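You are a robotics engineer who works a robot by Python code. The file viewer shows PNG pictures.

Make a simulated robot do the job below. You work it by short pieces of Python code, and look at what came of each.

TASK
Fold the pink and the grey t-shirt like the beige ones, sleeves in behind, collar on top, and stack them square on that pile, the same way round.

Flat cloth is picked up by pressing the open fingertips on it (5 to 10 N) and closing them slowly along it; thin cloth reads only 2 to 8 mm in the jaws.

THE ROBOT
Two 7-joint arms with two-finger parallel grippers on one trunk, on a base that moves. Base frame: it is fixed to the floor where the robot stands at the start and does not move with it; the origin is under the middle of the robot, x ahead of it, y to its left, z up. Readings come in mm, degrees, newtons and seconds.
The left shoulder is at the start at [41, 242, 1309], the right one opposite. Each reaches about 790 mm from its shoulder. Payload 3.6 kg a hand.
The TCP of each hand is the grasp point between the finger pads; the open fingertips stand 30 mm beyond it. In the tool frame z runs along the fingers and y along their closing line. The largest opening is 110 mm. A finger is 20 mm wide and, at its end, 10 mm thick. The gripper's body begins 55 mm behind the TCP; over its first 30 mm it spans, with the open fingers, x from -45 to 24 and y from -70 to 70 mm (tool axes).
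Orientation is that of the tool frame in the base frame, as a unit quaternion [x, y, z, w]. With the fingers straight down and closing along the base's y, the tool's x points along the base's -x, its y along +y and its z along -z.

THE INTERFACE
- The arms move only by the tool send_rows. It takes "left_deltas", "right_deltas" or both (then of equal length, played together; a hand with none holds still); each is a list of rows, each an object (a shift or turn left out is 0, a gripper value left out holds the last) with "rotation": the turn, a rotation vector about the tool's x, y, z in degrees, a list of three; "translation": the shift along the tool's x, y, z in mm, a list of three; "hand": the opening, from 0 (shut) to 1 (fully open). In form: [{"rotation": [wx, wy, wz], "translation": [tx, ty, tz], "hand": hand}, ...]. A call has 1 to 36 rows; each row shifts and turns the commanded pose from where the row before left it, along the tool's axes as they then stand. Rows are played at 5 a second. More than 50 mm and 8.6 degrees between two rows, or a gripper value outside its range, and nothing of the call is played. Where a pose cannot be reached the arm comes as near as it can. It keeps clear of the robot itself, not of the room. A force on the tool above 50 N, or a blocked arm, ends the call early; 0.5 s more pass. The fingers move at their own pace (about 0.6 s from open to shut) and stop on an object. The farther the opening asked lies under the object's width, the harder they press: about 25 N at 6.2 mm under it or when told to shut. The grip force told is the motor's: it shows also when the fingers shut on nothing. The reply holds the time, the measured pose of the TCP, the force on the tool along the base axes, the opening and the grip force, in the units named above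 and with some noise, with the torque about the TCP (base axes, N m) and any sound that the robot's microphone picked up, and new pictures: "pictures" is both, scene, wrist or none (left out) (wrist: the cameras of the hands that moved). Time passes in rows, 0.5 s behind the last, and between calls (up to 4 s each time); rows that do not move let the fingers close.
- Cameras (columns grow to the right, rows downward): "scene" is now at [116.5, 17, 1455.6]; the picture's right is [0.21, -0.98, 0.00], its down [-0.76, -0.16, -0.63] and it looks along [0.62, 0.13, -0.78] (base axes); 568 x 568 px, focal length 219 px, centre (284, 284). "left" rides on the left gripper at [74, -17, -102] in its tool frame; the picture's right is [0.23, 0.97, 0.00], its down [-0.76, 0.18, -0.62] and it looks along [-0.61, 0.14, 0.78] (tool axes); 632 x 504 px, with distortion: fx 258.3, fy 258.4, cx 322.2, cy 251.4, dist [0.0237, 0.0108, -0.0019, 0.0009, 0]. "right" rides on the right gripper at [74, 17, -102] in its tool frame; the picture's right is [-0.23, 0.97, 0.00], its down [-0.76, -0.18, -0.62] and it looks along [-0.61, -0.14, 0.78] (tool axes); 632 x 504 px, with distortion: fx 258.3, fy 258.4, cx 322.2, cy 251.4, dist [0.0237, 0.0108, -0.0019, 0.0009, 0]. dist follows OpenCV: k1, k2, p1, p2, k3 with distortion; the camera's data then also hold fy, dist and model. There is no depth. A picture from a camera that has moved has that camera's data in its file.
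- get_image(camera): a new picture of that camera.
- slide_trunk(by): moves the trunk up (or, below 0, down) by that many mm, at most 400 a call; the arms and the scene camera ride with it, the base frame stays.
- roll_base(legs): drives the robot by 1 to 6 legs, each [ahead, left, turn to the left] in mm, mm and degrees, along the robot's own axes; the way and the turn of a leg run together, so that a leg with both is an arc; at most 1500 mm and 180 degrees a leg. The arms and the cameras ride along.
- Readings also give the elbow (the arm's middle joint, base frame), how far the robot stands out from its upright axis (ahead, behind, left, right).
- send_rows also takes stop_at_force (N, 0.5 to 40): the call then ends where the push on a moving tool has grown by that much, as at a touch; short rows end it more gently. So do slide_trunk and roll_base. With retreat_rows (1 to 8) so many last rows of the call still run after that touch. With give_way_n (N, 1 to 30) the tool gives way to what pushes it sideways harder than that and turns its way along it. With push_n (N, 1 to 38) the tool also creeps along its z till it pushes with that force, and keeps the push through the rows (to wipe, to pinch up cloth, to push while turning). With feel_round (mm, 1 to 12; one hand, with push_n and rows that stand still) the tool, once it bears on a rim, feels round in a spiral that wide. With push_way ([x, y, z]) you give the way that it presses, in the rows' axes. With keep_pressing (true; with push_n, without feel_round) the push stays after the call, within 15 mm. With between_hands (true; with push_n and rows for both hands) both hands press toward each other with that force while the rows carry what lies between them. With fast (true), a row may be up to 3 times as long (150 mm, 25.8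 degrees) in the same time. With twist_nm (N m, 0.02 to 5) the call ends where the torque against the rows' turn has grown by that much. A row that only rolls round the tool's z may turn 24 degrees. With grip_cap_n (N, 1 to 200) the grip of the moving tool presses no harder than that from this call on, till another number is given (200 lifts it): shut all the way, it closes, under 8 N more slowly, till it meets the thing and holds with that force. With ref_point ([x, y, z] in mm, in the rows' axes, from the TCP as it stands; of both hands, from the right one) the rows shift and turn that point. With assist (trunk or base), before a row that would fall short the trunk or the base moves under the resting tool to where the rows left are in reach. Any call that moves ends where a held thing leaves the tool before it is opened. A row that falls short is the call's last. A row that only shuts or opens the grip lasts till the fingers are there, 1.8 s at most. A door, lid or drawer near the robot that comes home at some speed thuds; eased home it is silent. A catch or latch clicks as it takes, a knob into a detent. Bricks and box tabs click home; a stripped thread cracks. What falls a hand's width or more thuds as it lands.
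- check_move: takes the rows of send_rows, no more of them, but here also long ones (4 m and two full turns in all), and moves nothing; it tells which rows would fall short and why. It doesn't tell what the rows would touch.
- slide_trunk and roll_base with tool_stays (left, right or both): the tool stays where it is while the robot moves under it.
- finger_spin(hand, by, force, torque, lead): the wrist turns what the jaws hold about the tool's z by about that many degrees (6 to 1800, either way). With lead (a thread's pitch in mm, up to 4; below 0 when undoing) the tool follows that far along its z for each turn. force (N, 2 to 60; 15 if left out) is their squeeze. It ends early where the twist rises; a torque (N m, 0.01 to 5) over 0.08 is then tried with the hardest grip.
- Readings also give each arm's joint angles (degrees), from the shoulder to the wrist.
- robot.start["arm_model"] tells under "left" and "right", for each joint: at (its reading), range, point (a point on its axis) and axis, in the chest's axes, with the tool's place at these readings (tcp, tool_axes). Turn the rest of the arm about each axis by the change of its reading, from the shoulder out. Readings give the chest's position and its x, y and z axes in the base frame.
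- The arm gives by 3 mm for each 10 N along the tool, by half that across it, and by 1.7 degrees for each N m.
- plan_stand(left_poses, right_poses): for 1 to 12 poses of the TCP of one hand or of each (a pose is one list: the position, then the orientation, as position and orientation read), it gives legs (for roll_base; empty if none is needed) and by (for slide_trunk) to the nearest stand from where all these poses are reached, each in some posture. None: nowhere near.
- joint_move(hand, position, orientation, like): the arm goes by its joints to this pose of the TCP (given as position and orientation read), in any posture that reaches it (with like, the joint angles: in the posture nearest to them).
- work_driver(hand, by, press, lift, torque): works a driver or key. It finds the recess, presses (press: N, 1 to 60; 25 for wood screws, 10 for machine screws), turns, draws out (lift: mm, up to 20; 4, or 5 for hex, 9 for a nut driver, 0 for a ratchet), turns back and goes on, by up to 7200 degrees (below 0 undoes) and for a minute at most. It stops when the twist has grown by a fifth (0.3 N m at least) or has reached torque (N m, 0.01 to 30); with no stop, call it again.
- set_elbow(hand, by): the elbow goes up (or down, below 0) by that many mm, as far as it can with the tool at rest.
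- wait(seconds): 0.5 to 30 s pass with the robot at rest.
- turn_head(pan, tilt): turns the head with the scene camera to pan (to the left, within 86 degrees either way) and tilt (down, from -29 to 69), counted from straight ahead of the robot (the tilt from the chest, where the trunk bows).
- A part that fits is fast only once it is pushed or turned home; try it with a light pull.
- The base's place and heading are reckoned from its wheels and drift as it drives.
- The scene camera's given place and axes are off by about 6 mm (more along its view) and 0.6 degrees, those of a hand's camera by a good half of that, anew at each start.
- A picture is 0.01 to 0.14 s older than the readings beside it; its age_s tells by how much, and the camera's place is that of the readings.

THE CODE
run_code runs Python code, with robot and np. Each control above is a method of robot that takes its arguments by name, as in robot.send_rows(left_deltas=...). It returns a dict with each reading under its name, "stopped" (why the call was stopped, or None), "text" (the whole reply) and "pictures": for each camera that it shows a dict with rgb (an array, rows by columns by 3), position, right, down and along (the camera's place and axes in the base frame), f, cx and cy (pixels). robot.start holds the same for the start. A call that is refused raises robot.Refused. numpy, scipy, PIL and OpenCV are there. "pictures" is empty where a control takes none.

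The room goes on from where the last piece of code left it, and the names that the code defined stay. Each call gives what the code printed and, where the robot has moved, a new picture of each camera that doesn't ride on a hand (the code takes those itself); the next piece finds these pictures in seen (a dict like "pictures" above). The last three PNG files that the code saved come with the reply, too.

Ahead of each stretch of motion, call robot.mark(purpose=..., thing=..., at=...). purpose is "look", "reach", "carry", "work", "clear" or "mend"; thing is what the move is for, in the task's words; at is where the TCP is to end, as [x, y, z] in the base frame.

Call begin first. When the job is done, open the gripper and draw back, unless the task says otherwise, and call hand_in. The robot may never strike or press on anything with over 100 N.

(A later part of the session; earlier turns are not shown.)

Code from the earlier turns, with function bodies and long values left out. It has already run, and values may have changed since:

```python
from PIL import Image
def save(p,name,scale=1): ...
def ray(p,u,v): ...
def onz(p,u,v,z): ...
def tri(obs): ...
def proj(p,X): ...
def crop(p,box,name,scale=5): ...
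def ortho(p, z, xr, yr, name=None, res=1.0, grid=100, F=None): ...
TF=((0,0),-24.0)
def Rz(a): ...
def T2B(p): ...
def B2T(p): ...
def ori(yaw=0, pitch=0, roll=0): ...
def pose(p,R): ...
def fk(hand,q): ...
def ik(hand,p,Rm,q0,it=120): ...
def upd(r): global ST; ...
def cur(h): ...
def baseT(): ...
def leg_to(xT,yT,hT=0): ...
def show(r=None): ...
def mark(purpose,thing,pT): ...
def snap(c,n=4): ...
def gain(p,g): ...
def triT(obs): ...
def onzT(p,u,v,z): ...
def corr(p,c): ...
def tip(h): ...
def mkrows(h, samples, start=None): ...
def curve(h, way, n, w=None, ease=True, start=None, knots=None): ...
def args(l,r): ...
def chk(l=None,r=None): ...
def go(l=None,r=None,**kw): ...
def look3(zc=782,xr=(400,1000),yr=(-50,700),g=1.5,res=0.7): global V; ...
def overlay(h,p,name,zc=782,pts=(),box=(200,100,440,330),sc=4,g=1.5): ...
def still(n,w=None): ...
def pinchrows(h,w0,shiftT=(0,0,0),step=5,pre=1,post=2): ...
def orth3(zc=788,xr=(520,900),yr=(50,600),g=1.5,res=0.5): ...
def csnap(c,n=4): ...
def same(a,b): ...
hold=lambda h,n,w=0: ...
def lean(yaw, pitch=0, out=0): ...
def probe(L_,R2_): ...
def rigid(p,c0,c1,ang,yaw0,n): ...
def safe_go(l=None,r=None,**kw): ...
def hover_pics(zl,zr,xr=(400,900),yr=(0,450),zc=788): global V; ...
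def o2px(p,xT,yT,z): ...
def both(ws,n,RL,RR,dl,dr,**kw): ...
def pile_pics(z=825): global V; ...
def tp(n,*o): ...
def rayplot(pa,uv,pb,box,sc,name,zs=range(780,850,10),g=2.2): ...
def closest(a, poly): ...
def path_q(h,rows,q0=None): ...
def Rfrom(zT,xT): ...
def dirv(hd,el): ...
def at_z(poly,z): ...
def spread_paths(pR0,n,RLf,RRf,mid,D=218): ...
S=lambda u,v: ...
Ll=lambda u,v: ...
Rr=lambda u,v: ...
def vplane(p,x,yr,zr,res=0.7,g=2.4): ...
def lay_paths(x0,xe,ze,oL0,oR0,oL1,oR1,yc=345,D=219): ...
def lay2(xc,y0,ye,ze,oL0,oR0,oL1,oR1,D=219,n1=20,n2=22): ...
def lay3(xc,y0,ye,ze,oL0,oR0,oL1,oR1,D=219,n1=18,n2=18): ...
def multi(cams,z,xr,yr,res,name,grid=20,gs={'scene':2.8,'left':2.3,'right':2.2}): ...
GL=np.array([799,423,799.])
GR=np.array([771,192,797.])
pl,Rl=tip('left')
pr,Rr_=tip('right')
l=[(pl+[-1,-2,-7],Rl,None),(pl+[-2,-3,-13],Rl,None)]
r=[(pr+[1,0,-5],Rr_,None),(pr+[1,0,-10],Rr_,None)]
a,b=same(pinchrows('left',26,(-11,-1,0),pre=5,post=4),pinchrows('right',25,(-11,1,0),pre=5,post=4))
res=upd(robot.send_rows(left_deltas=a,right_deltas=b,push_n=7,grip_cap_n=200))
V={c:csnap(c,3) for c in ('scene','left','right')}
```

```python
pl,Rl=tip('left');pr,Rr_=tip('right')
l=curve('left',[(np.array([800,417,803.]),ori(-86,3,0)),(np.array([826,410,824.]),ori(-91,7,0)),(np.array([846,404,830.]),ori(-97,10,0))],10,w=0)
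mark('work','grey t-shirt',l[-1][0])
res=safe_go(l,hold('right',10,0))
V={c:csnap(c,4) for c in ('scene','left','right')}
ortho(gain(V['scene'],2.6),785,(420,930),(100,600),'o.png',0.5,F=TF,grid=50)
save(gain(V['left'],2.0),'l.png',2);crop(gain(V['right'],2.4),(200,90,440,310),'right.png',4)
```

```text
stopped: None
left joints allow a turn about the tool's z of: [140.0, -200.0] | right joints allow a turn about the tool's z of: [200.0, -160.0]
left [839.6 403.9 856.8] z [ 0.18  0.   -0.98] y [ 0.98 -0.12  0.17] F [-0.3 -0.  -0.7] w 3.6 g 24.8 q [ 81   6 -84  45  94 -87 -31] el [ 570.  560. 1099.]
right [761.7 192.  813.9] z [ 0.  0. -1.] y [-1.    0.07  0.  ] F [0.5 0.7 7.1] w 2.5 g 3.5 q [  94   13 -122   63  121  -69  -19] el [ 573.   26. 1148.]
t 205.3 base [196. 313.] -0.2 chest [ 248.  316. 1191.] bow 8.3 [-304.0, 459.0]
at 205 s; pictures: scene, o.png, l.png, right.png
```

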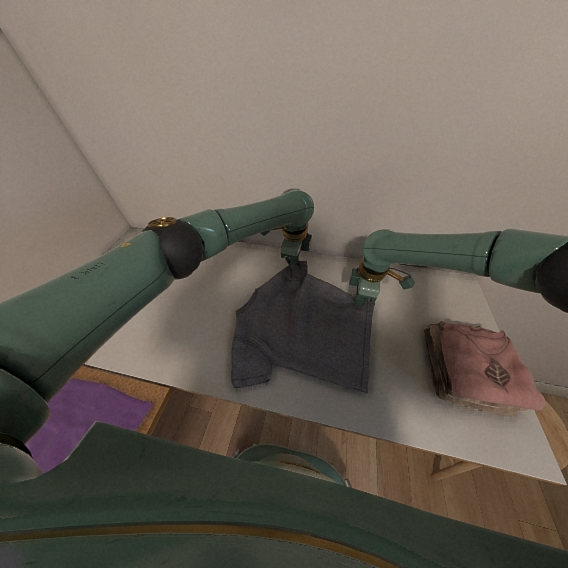

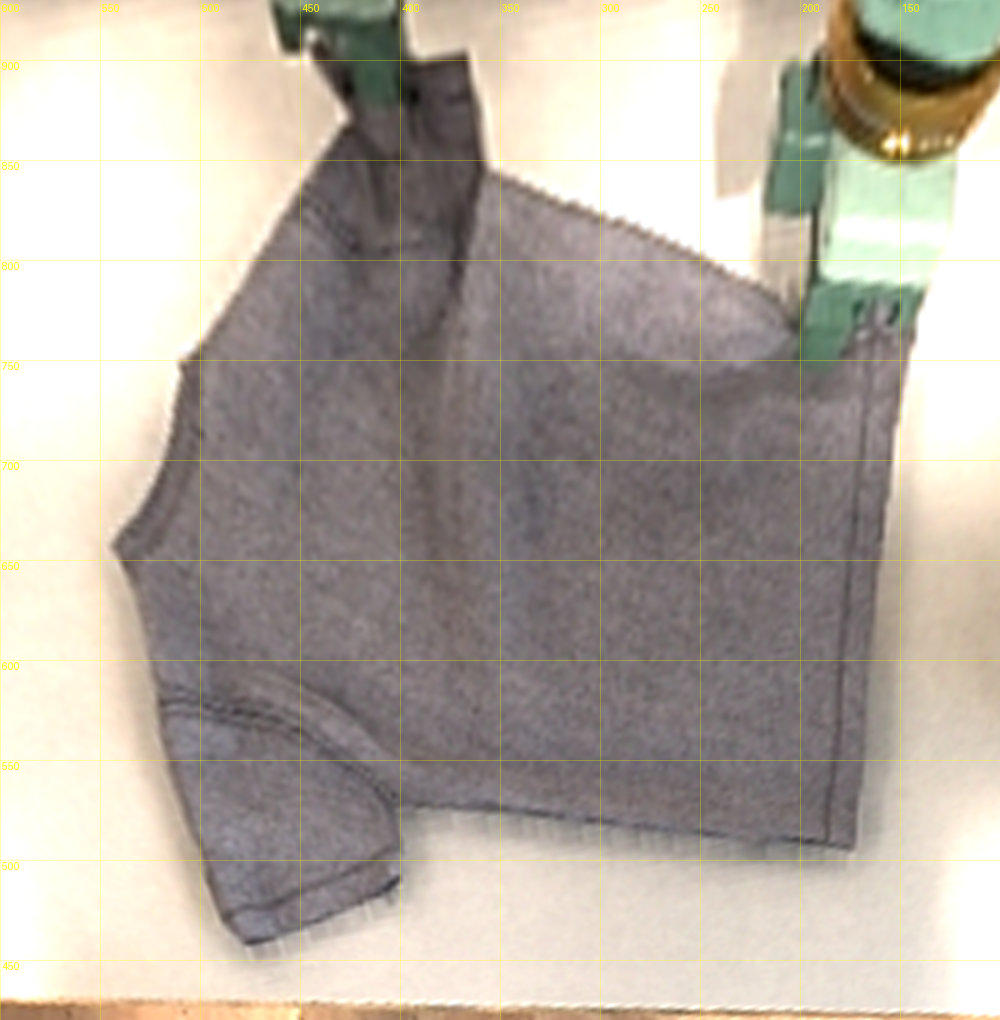

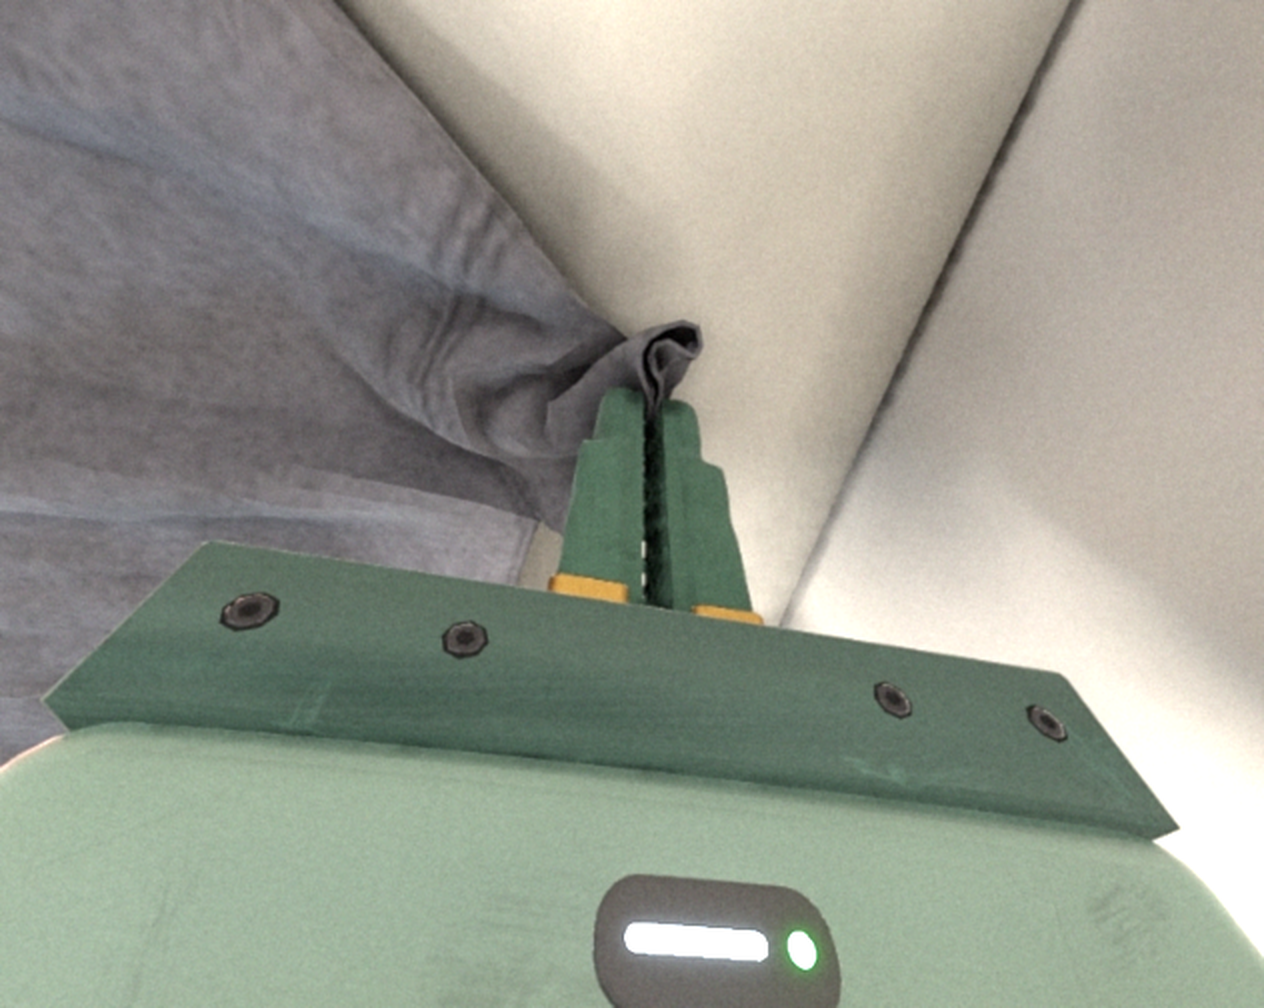

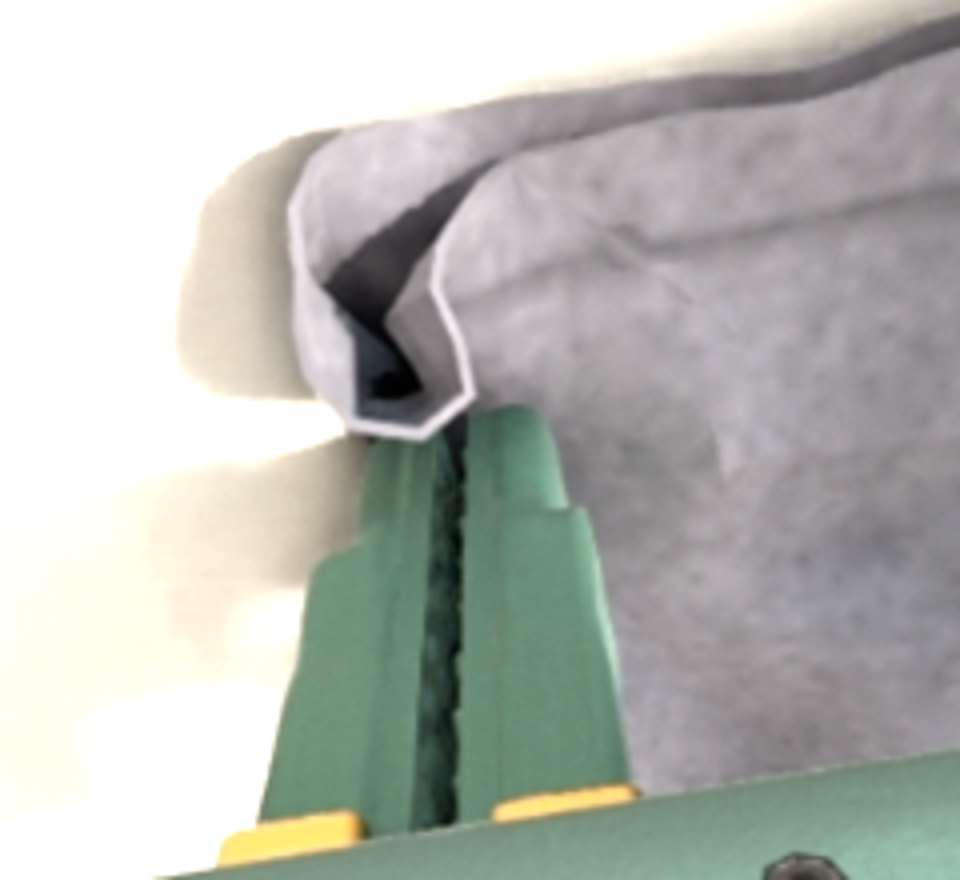

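```python
l=curve('left',[(np.array([841,446,829.]),ori(-84,9,0))],7,w=0)
mark('work','grey t-shirt',l[-1][0])
res=safe_go(l,None)
V={c:csnap(c,4) for c in ('scene','left','right')}
ortho(gain(V['scene'],2.6),785,(420,930),(100,600),'o.png',0.5,F=TF,grid=50)
save(gain(V['left'],2.0),'l.png',2)
```

```text
stopped: None
left joints allow a turn about the tool's z of: [150.0, -190.0]
left [836.6 445.6 858.1] z [ 0.15 -0.   -0.99] y [0.98 0.11 0.15] F [-1.4 -3.3 -1.1] w 3.6 g 24.7 q [ 81  13 -83  50  96 -88 -19] el [ 567.  596. 1098.]
right [761.8 192.3 814. ] z [ 0.  0. -1.] y [-1.    0.07 -0.  ] F [1.2 1.7 7.1] w 2.5 g 4.2 q [  94   13 -122   63  121  -69  -19] el [ 573.   26. 1148.]
t 207.2 base [196. 313.] -0.2 chest [ 248.  315. 1191.] bow 8.3 [-304.0, 459.0]
at 207 s; pictures: scene, o.png, l.png
```

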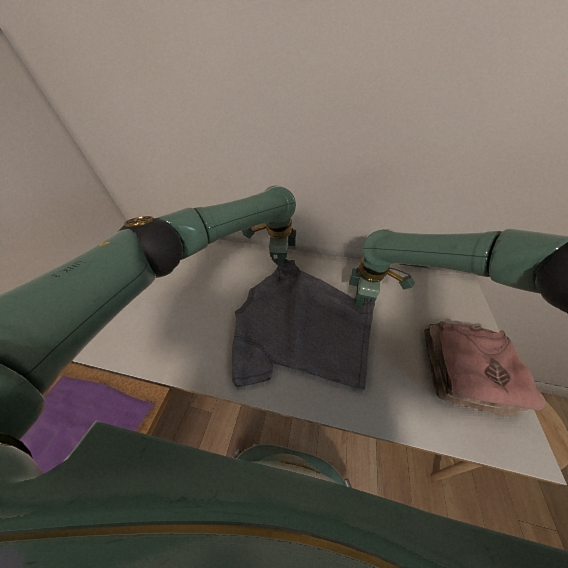

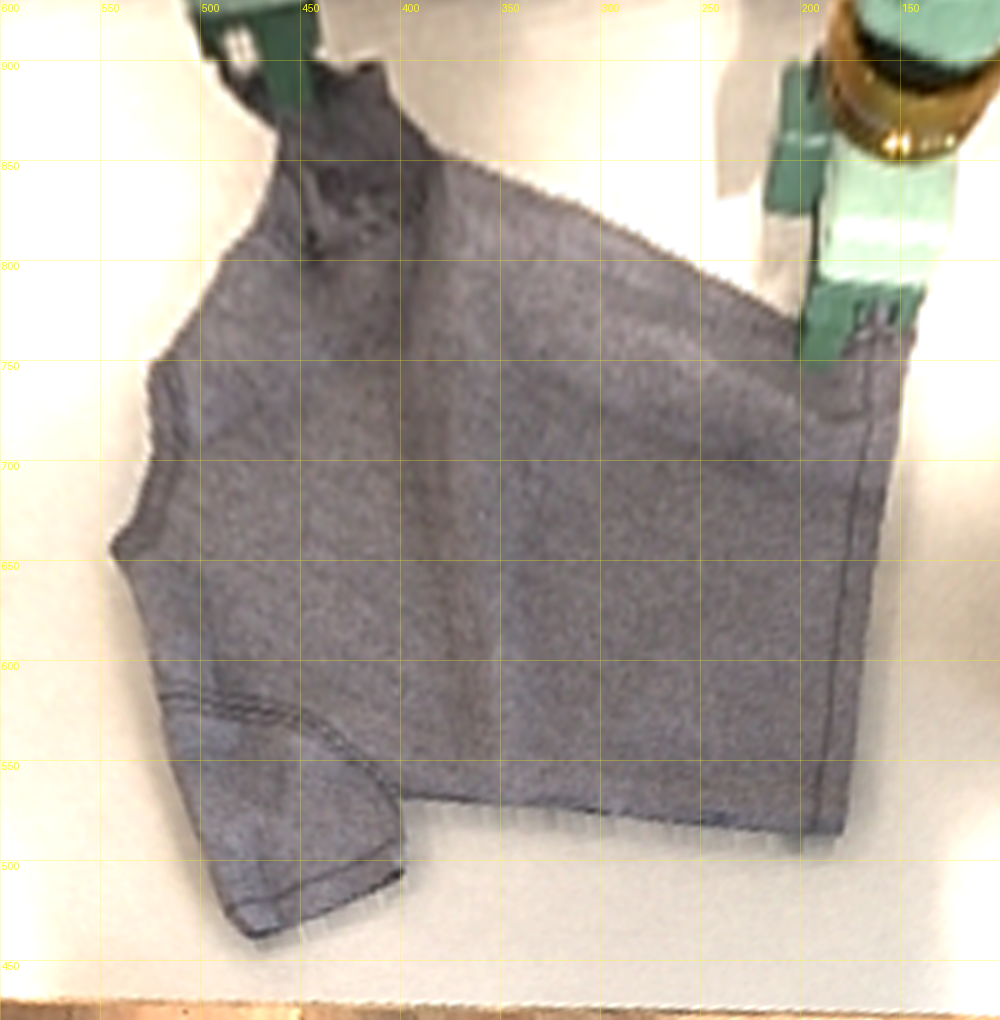

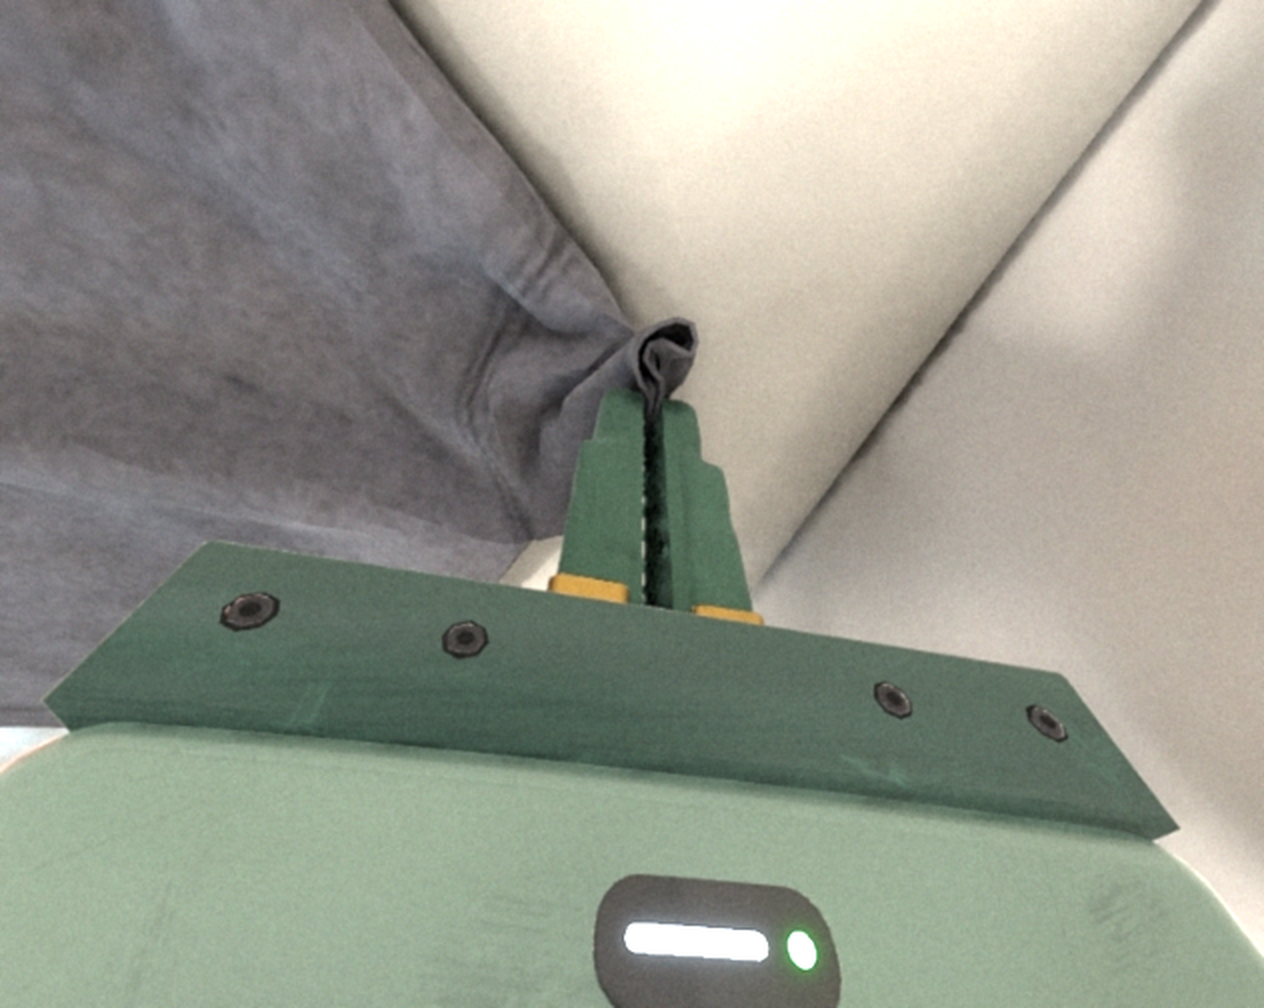

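```python
kn=[0.25,0.5,0.75,1]
l=curve('left',[((818,427,856),ori(-90,13,0)),((771,419,870),ori(-94,20,0)),((724,420,852),ori(-96,28,0)),((688,421,820),ori(-96,35,0))],16,w=0,knots=kn)
r=curve('right',[((760,191,797),ori(-274,6,0)),((747,189,808),ori(-275,16,0)),((734,187,807),ori(-276,27,0)),((725,186,800),ori(-276,35,0))],16,w=0,knots=kn)
mark('work','grey t-shirt',l[-1][0])
res=safe_go(l,r)
if res:
    V={c:csnap(c,4) for c in ('scene','left','right')}
    ortho(gain(V['scene'],2.6),788,(420,930),(100,600),'o.png',0.5,F=TF,grid=50)
    save(gain(V['left'],2.0),'l.png',2);save(gain(V['right'],2.0),'r.png',2)
```

```text
stopped: None
left joints allow a turn about the tool's z of: [230.0, -210.0] | right joints allow a turn about the tool's z of: [210.0, -230.0]
left [670.7 421.6 843.9] z [ 0.58  0.01 -0.82] y [ 0.81 -0.1   0.57] F [ 0.4 -0.  -0.4] w 3.2 g 24.7 q [ 73  32 -99 114  54 -96  27] el [ 521.  698. 1068.]
right [706.9 186.2 820.7] z [ 0.57  0.   -0.82] y [-0.81  0.1  -0.57] F [-0.  -0.2  0.7] w 2.2 g 2.3 q [  93   26 -126  106   51  -71   44] el [ 553.  -44. 1147.]
t 210.9 base [196. 313.] -0.2 chest [ 248.  316. 1192.] bow 8.3 [-304.0, 459.0]
at 211 s; pictures: scene, o.png, l.png, r.png
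```

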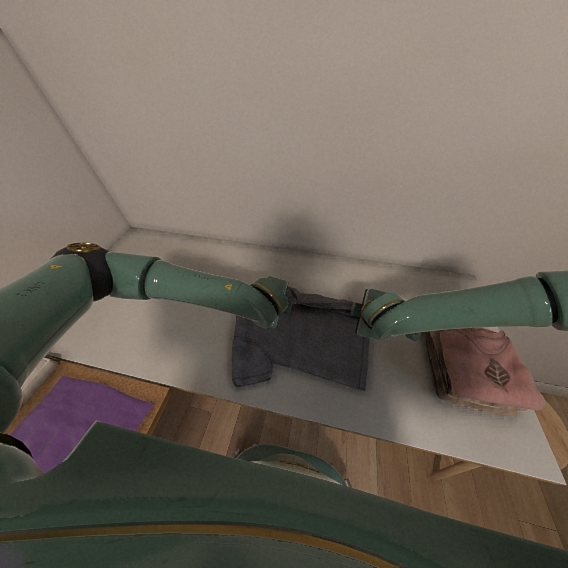

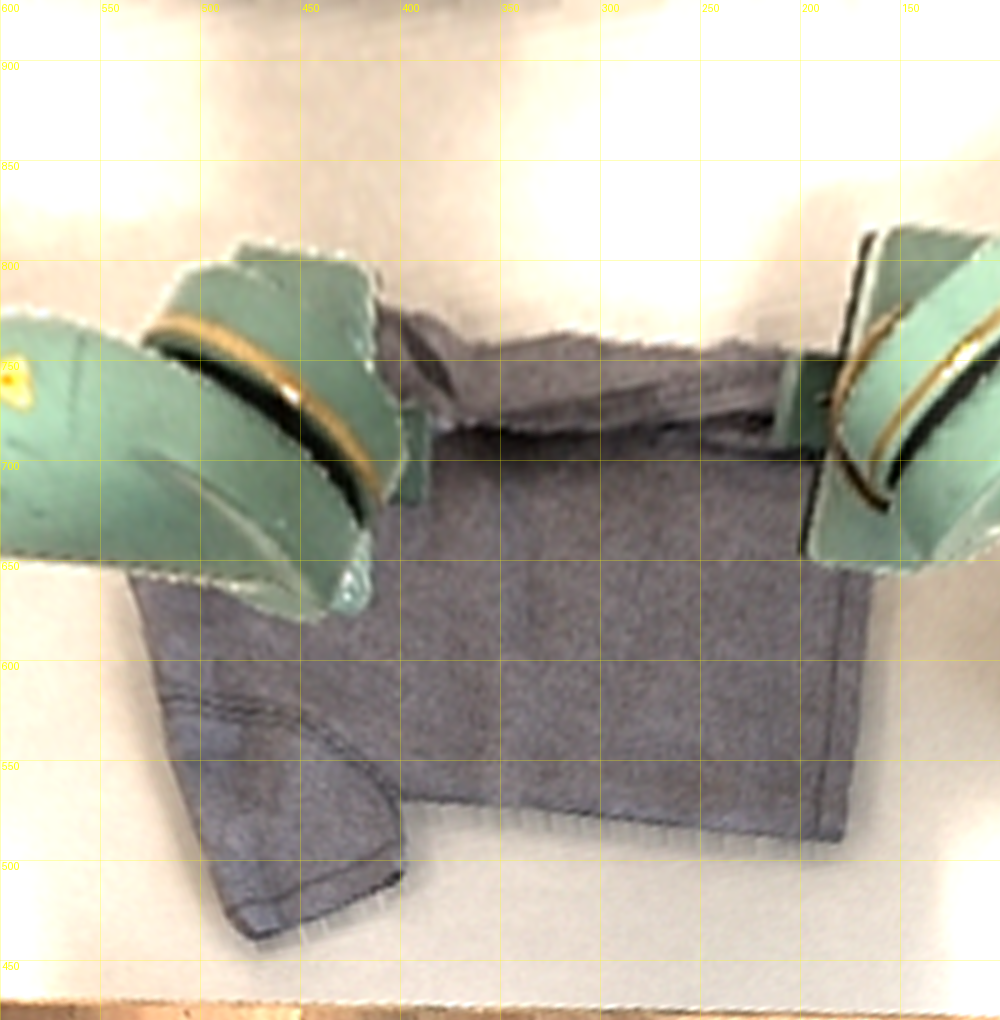

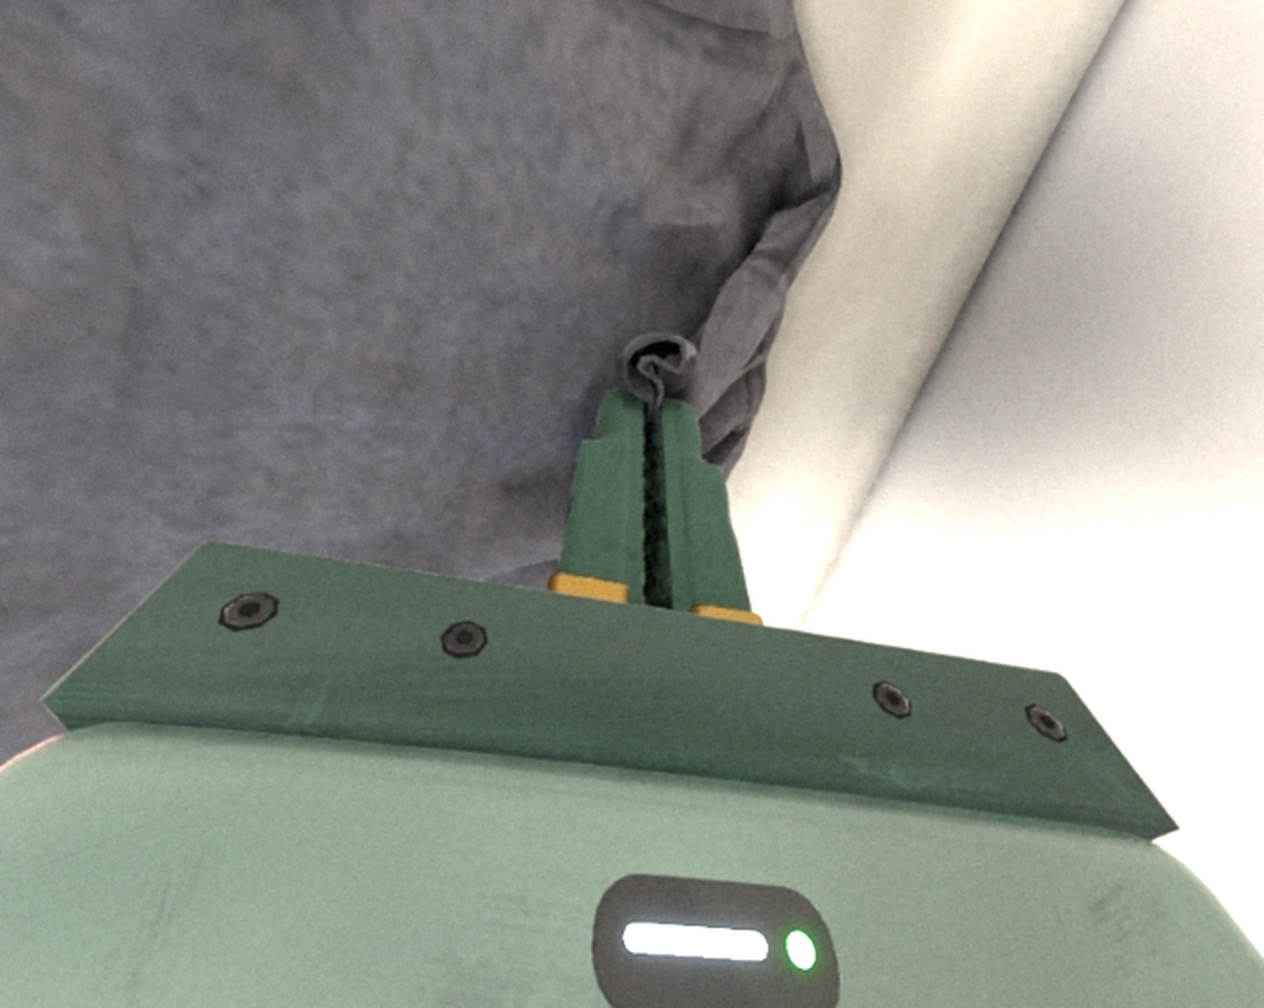

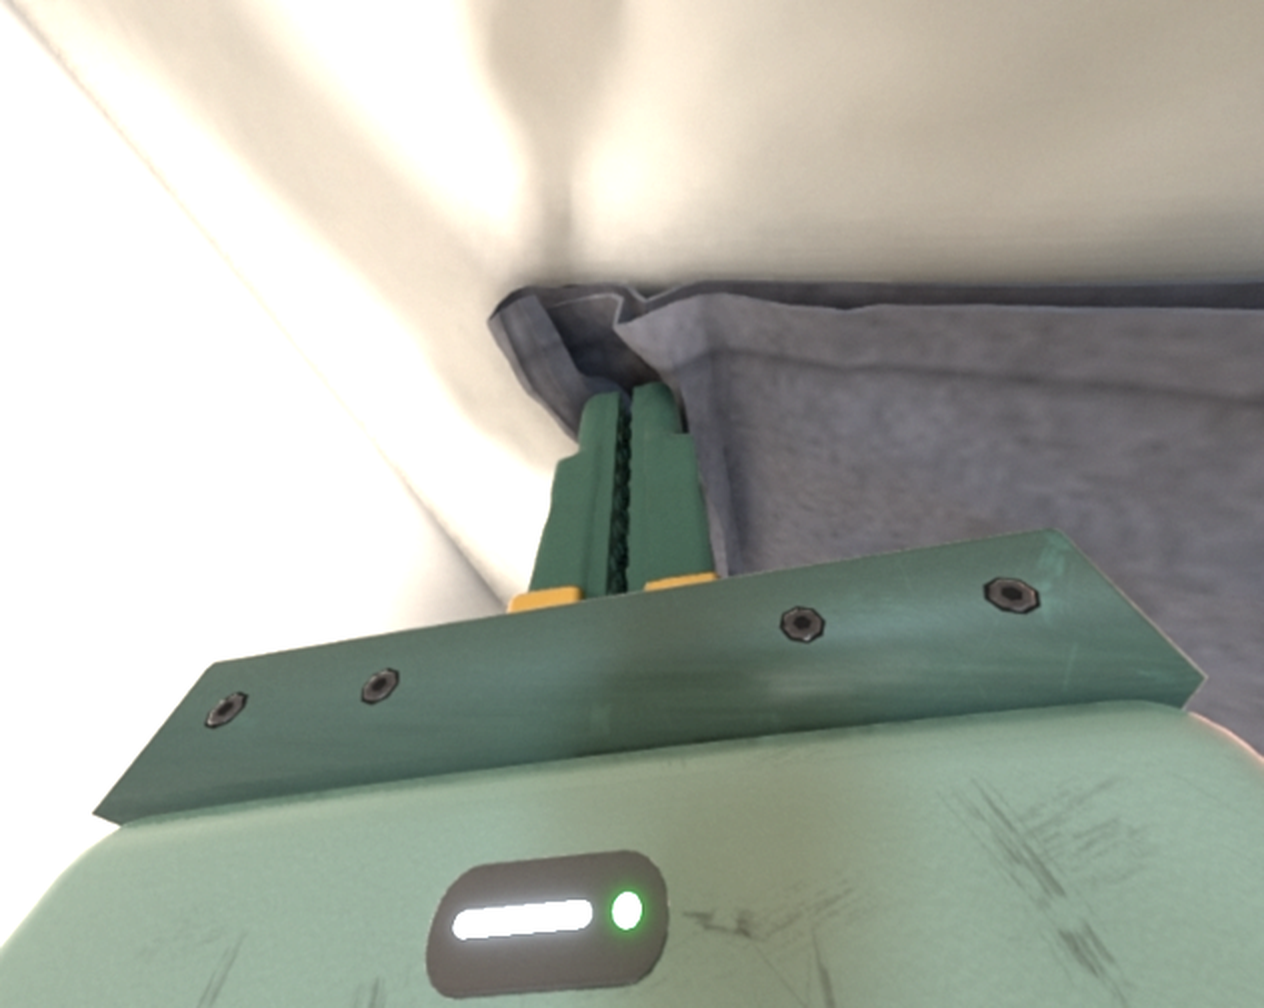

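```python
print(tip('left')[0],tip('right')[0],B2T(V['left']['position']),B2T(V['right']['position']))
multi(('scene','right'),792,(660,800),(130,290),0.2,'a.png')
multi(('scene','left'),792,(640,830),(340,560),0.28,'b.png')
crop(gain(V['right'],2.8),(230,120,400,300),'c.png',6)
```

```text
[688.01527739 421.74010087 819.38387999] [724.07584992 186.23278757 796.12168783] [607.22538302 493.25790274 918.17297381] [629.35842914 119.28662548 887.05252821]
at 211 s; pictures: a.png, b.png, c.png
```

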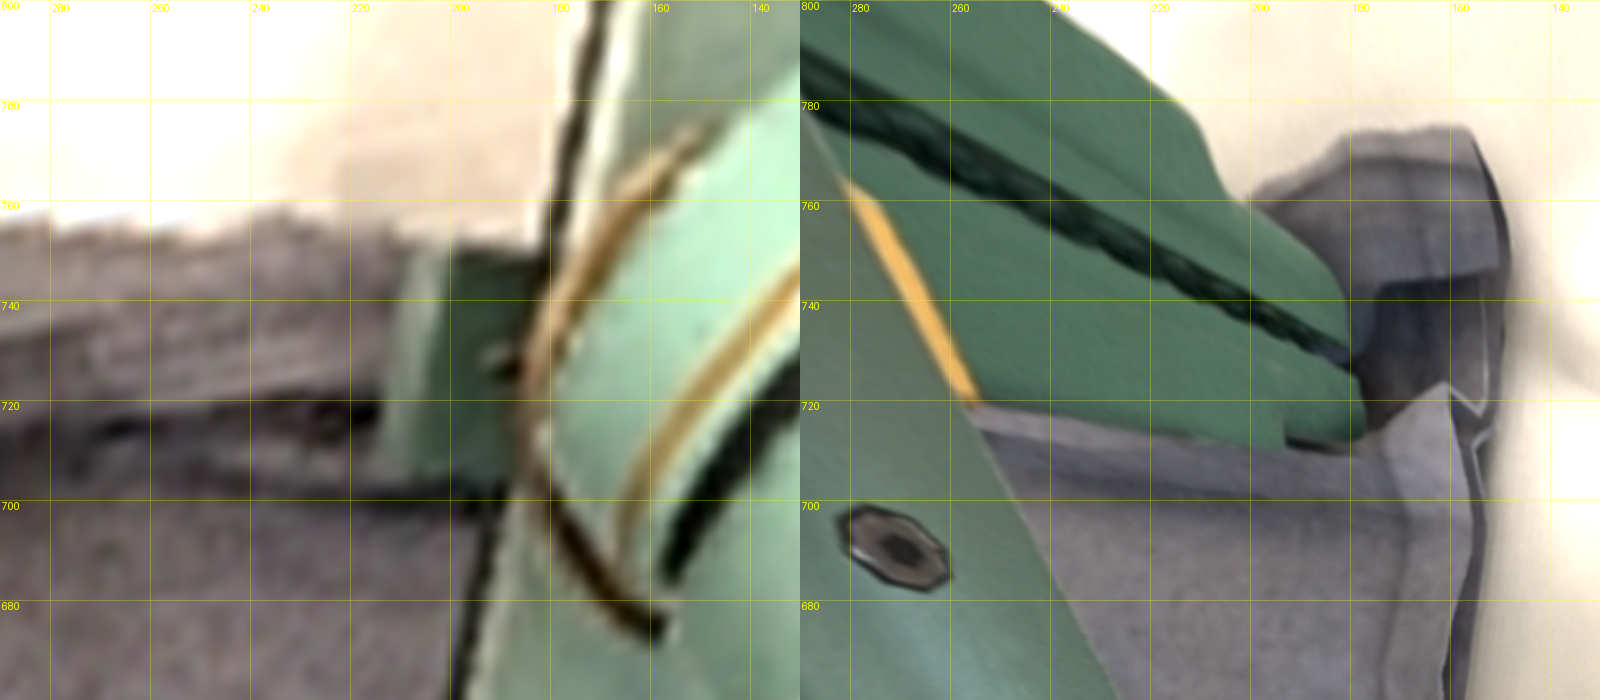

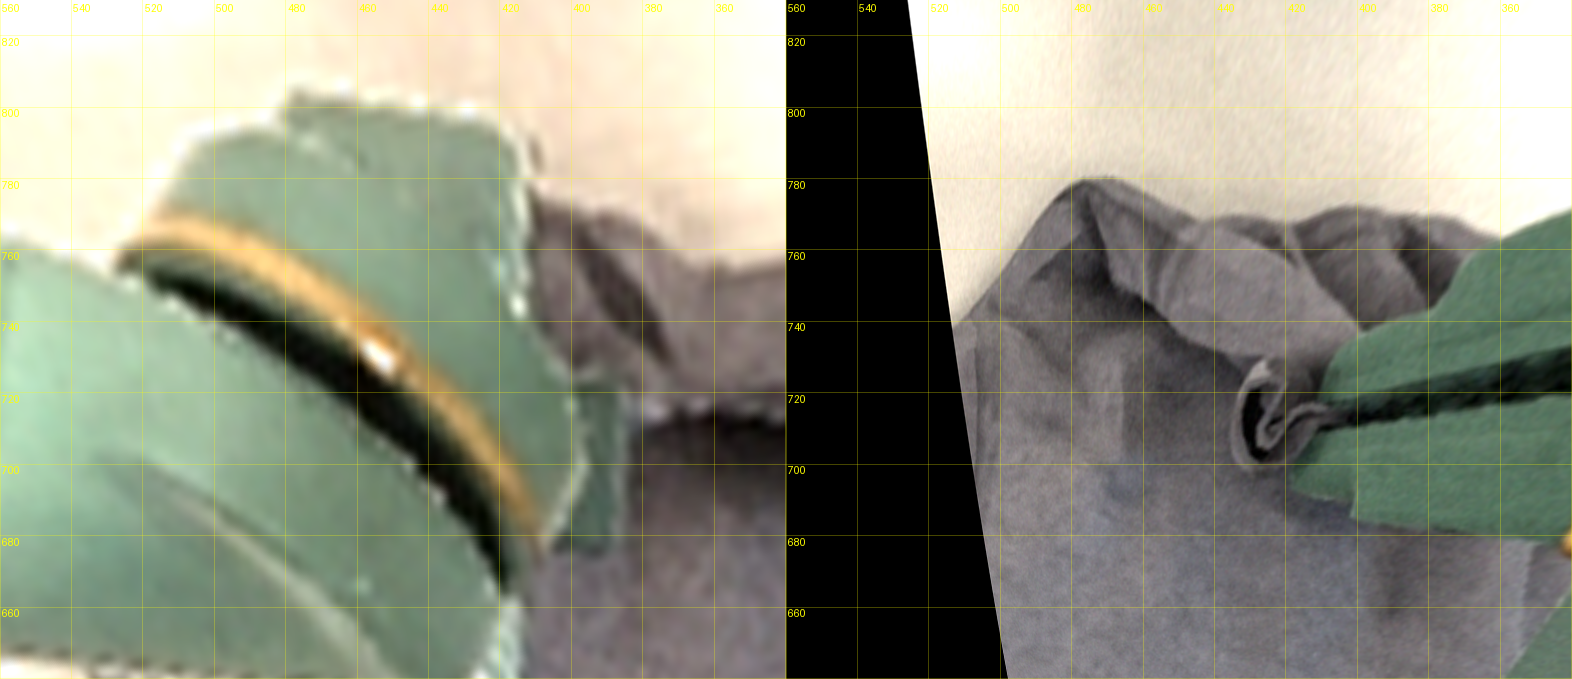

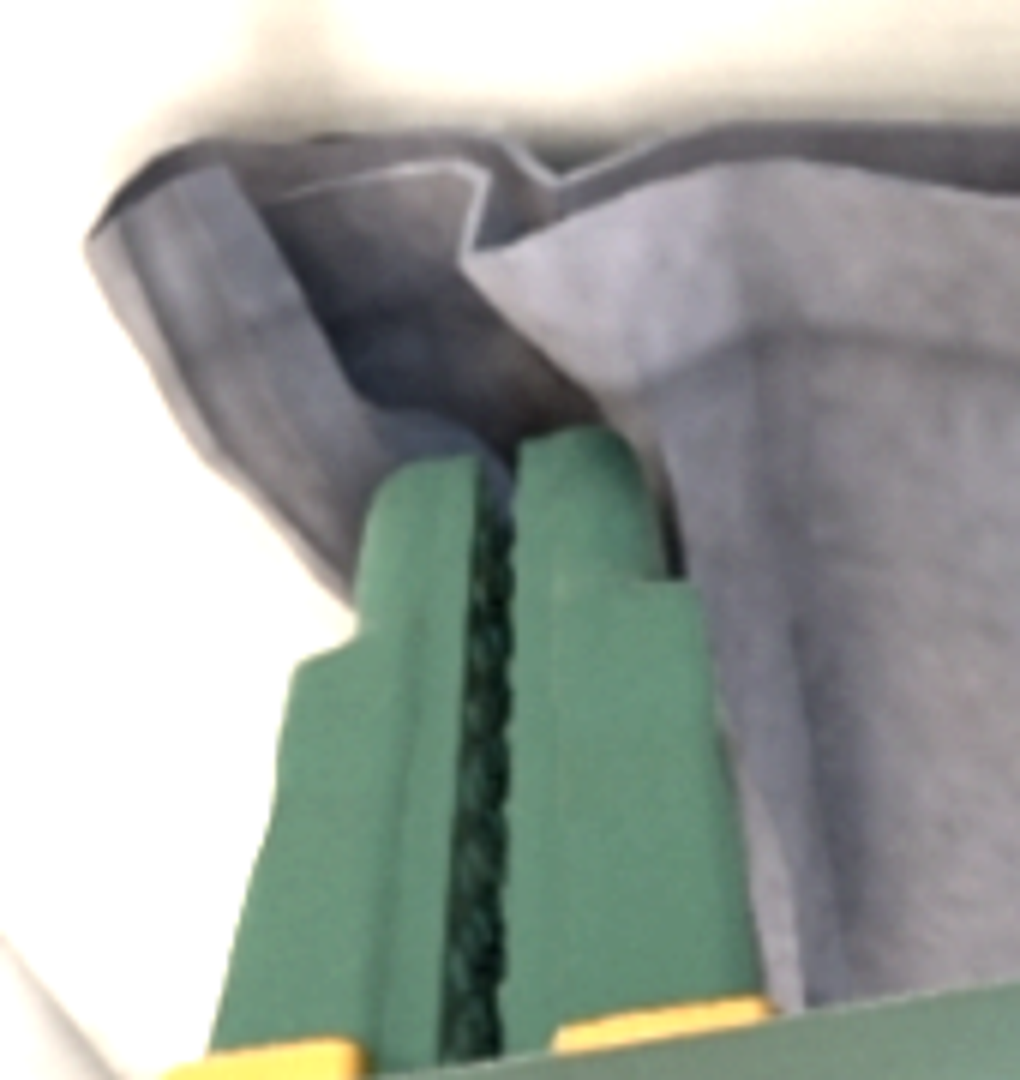

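```python
r=curve('right',[((738,186,822),ori(-276,28,0)),((735,187,840),ori(-276,28,0)),((708,189,840),ori(-276,33,0)),((682,191,812),ori(-276,38,0))],14,w=0,knots=[0.27,0.47,0.72,1])
l=curve('left',[((688,423,826),ori(-88,35,0)),((677,426,808),ori(-72,35,0))],14,w=0,knots=[0.5,1])
mark('work','grey t-shirt',r[-1][0])
res=safe_go(l,r)
if res:
    V={c:csnap(c,4) for c in ('scene','left','right')}
    ortho(gain(V['scene'],2.6),792,(420,930),(100,600),'o.png',0.5,F=TF,grid=50)
    crop(gain(V['left'],2.4),(150,0,480,300),'l.png',3);crop(gain(V['right'],2.6),(150,60,480,300),'r.png',3)
```

```text
stopped: None
left joints allow a turn about the tool's z of: [250.0, -190.0] | right joints allow a turn about the tool's z of: [210.0, -240.0]
left [660.6 426.4 832.8] z [ 0.57 -0.   -0.82] y [0.78 0.31 0.54] F [-0.4 -0.3 -0.2] w 3.2 g 25.1 q [ 67  34 -94 116  50 -97  48] el [ 502.  707. 1044.]
right [663.3 191.  836.4] z [ 0.62  0.   -0.79] y [-0.78  0.1  -0.61] F [-0.4 -0.2 -0.1] w 2.2 g 2.6 q [  92   28 -125  117   49  -83   54] el [ 548.  -53. 1143.]
t 214.1 base [196. 313.] -0.2 chest [ 248.  316. 1192.] bow 8.2 [-304.0, 459.0]
at 214 s; pictures: scene, o.png, l.png, r.png
```

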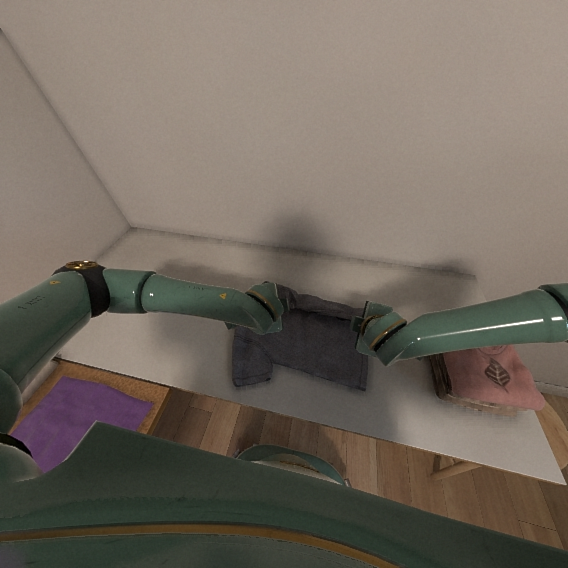

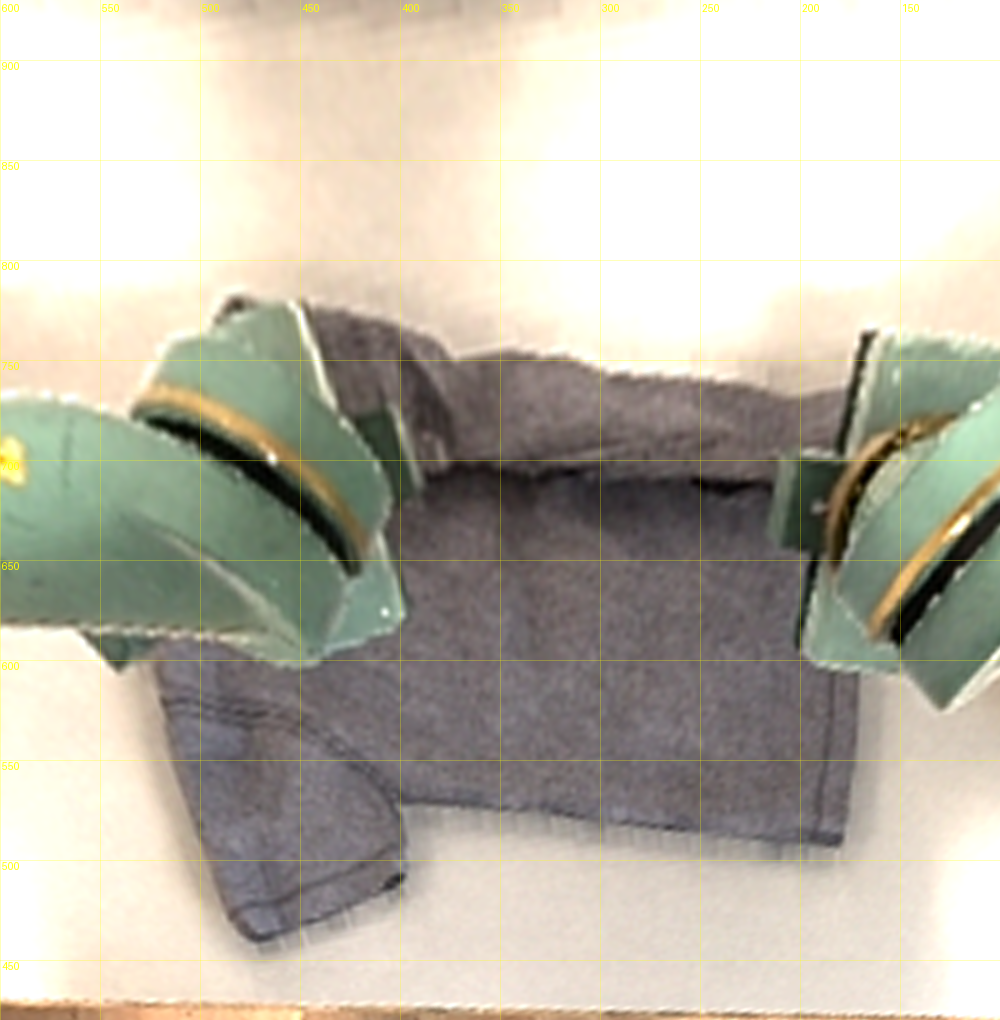

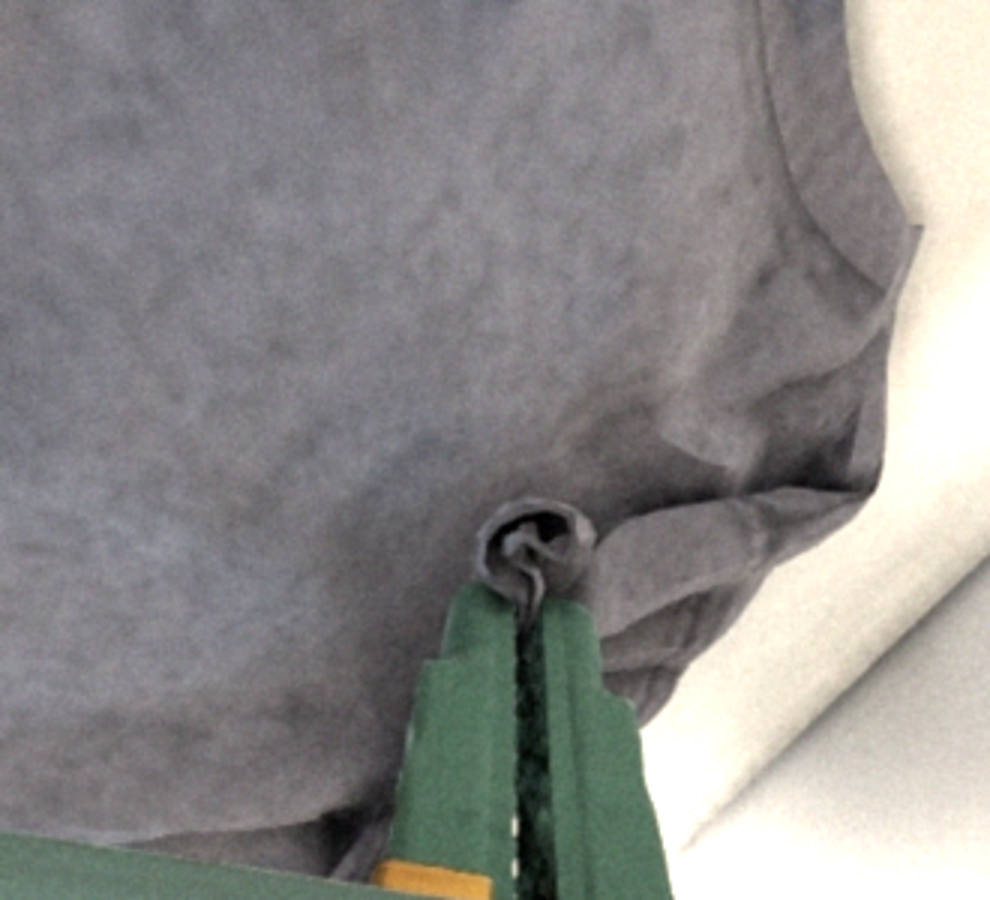

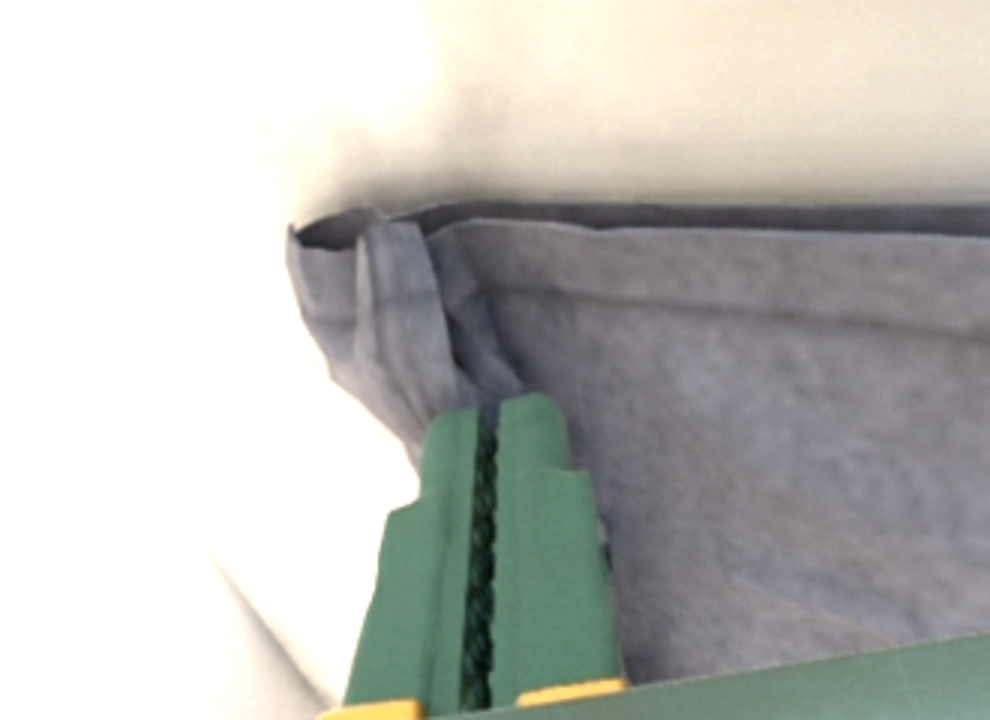

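```python
pl,Rl=tip('left');pr,Rr_=tip('right')
l=[(pl+[-1,0,0],Rl,12),(pl+[-4,0,1],Rl,26),(pl+[-12,1,1],Rl,26),(pl+[-26,3,2],Rl,26),(pl+[-42,5,8],Rl,26)]
r=[(pr+[-1,0,-4],Rr_,10),(pr+[-3,0,-5],Rr_,22),(pr+[-10,0,-4],Rr_,22),(pr+[-22,0,-1],Rr_,22),(pr+[-36,1,7],Rr_,22)]
HL=np.array([484,447,825.]);HR=np.array([520,207,825.])
l+=curve('left',[((580,438,848),ori(-84,20,0)),(HL+[8,0,20],ori(-95,5,0)),(HL,ori(-96,4,0))],14,w=(26,28),start=l[-1][:2],knots=[0.4,0.8,1])
r+=curve('right',[((590,198,848),ori(-276,22,0)),(HR+[8,0,18],ori(-275,6,0)),(HR,ori(-275,4,0))],14,w=(22,28),start=r[-1][:2],knots=[0.4,0.8,1])
mark('reach','grey t-shirt',HL)
res=safe_go(l,r)
if res:
    V={c:csnap(c,4) for c in ('scene','left','right')}
    ortho(gain(V['scene'],2.6),790,(420,930),(100,600),'o.png',0.5,F=TF,grid=50)
    overlay('left',V['left'],'left.png',783,box=(60,0,620,330),sc=2,g=2.2);overlay('right',V['right'],'right.png',784,box=(20,0,580,330),sc=2,g=2.2)
```

```text
stopped: None
left joints allow a turn about the tool's z of: [210.0, -130.0] | right joints allow a turn about the tool's z of: [120.0, -220.0]
left [480.7 446.9 853.8] z [ 0.07 -0.   -1.  ] y [ 0.99 -0.11  0.07] F [ 0.  -0.1 -0.1] w 28.8 g 0.1 q [  70   40  -98  139   87 -110   40] el [ 495.  735. 1062.]
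right [518.4 207.  854.6] z [ 0.07 -0.01 -1.  ] y [-0.99  0.09 -0.07] F [ 0.2 -0.5  0. ] w 28.1 g 0.1 q [  97   28 -120  130   87  -82   46] el [ 552.  -51. 1165.]
t 218.3 base [196. 313.] -0.2 chest [ 248.  316. 1191.] bow 8.3 [-304.0, 459.0]
at 218 s; pictures: scene, o.png, left.png, right.png
```

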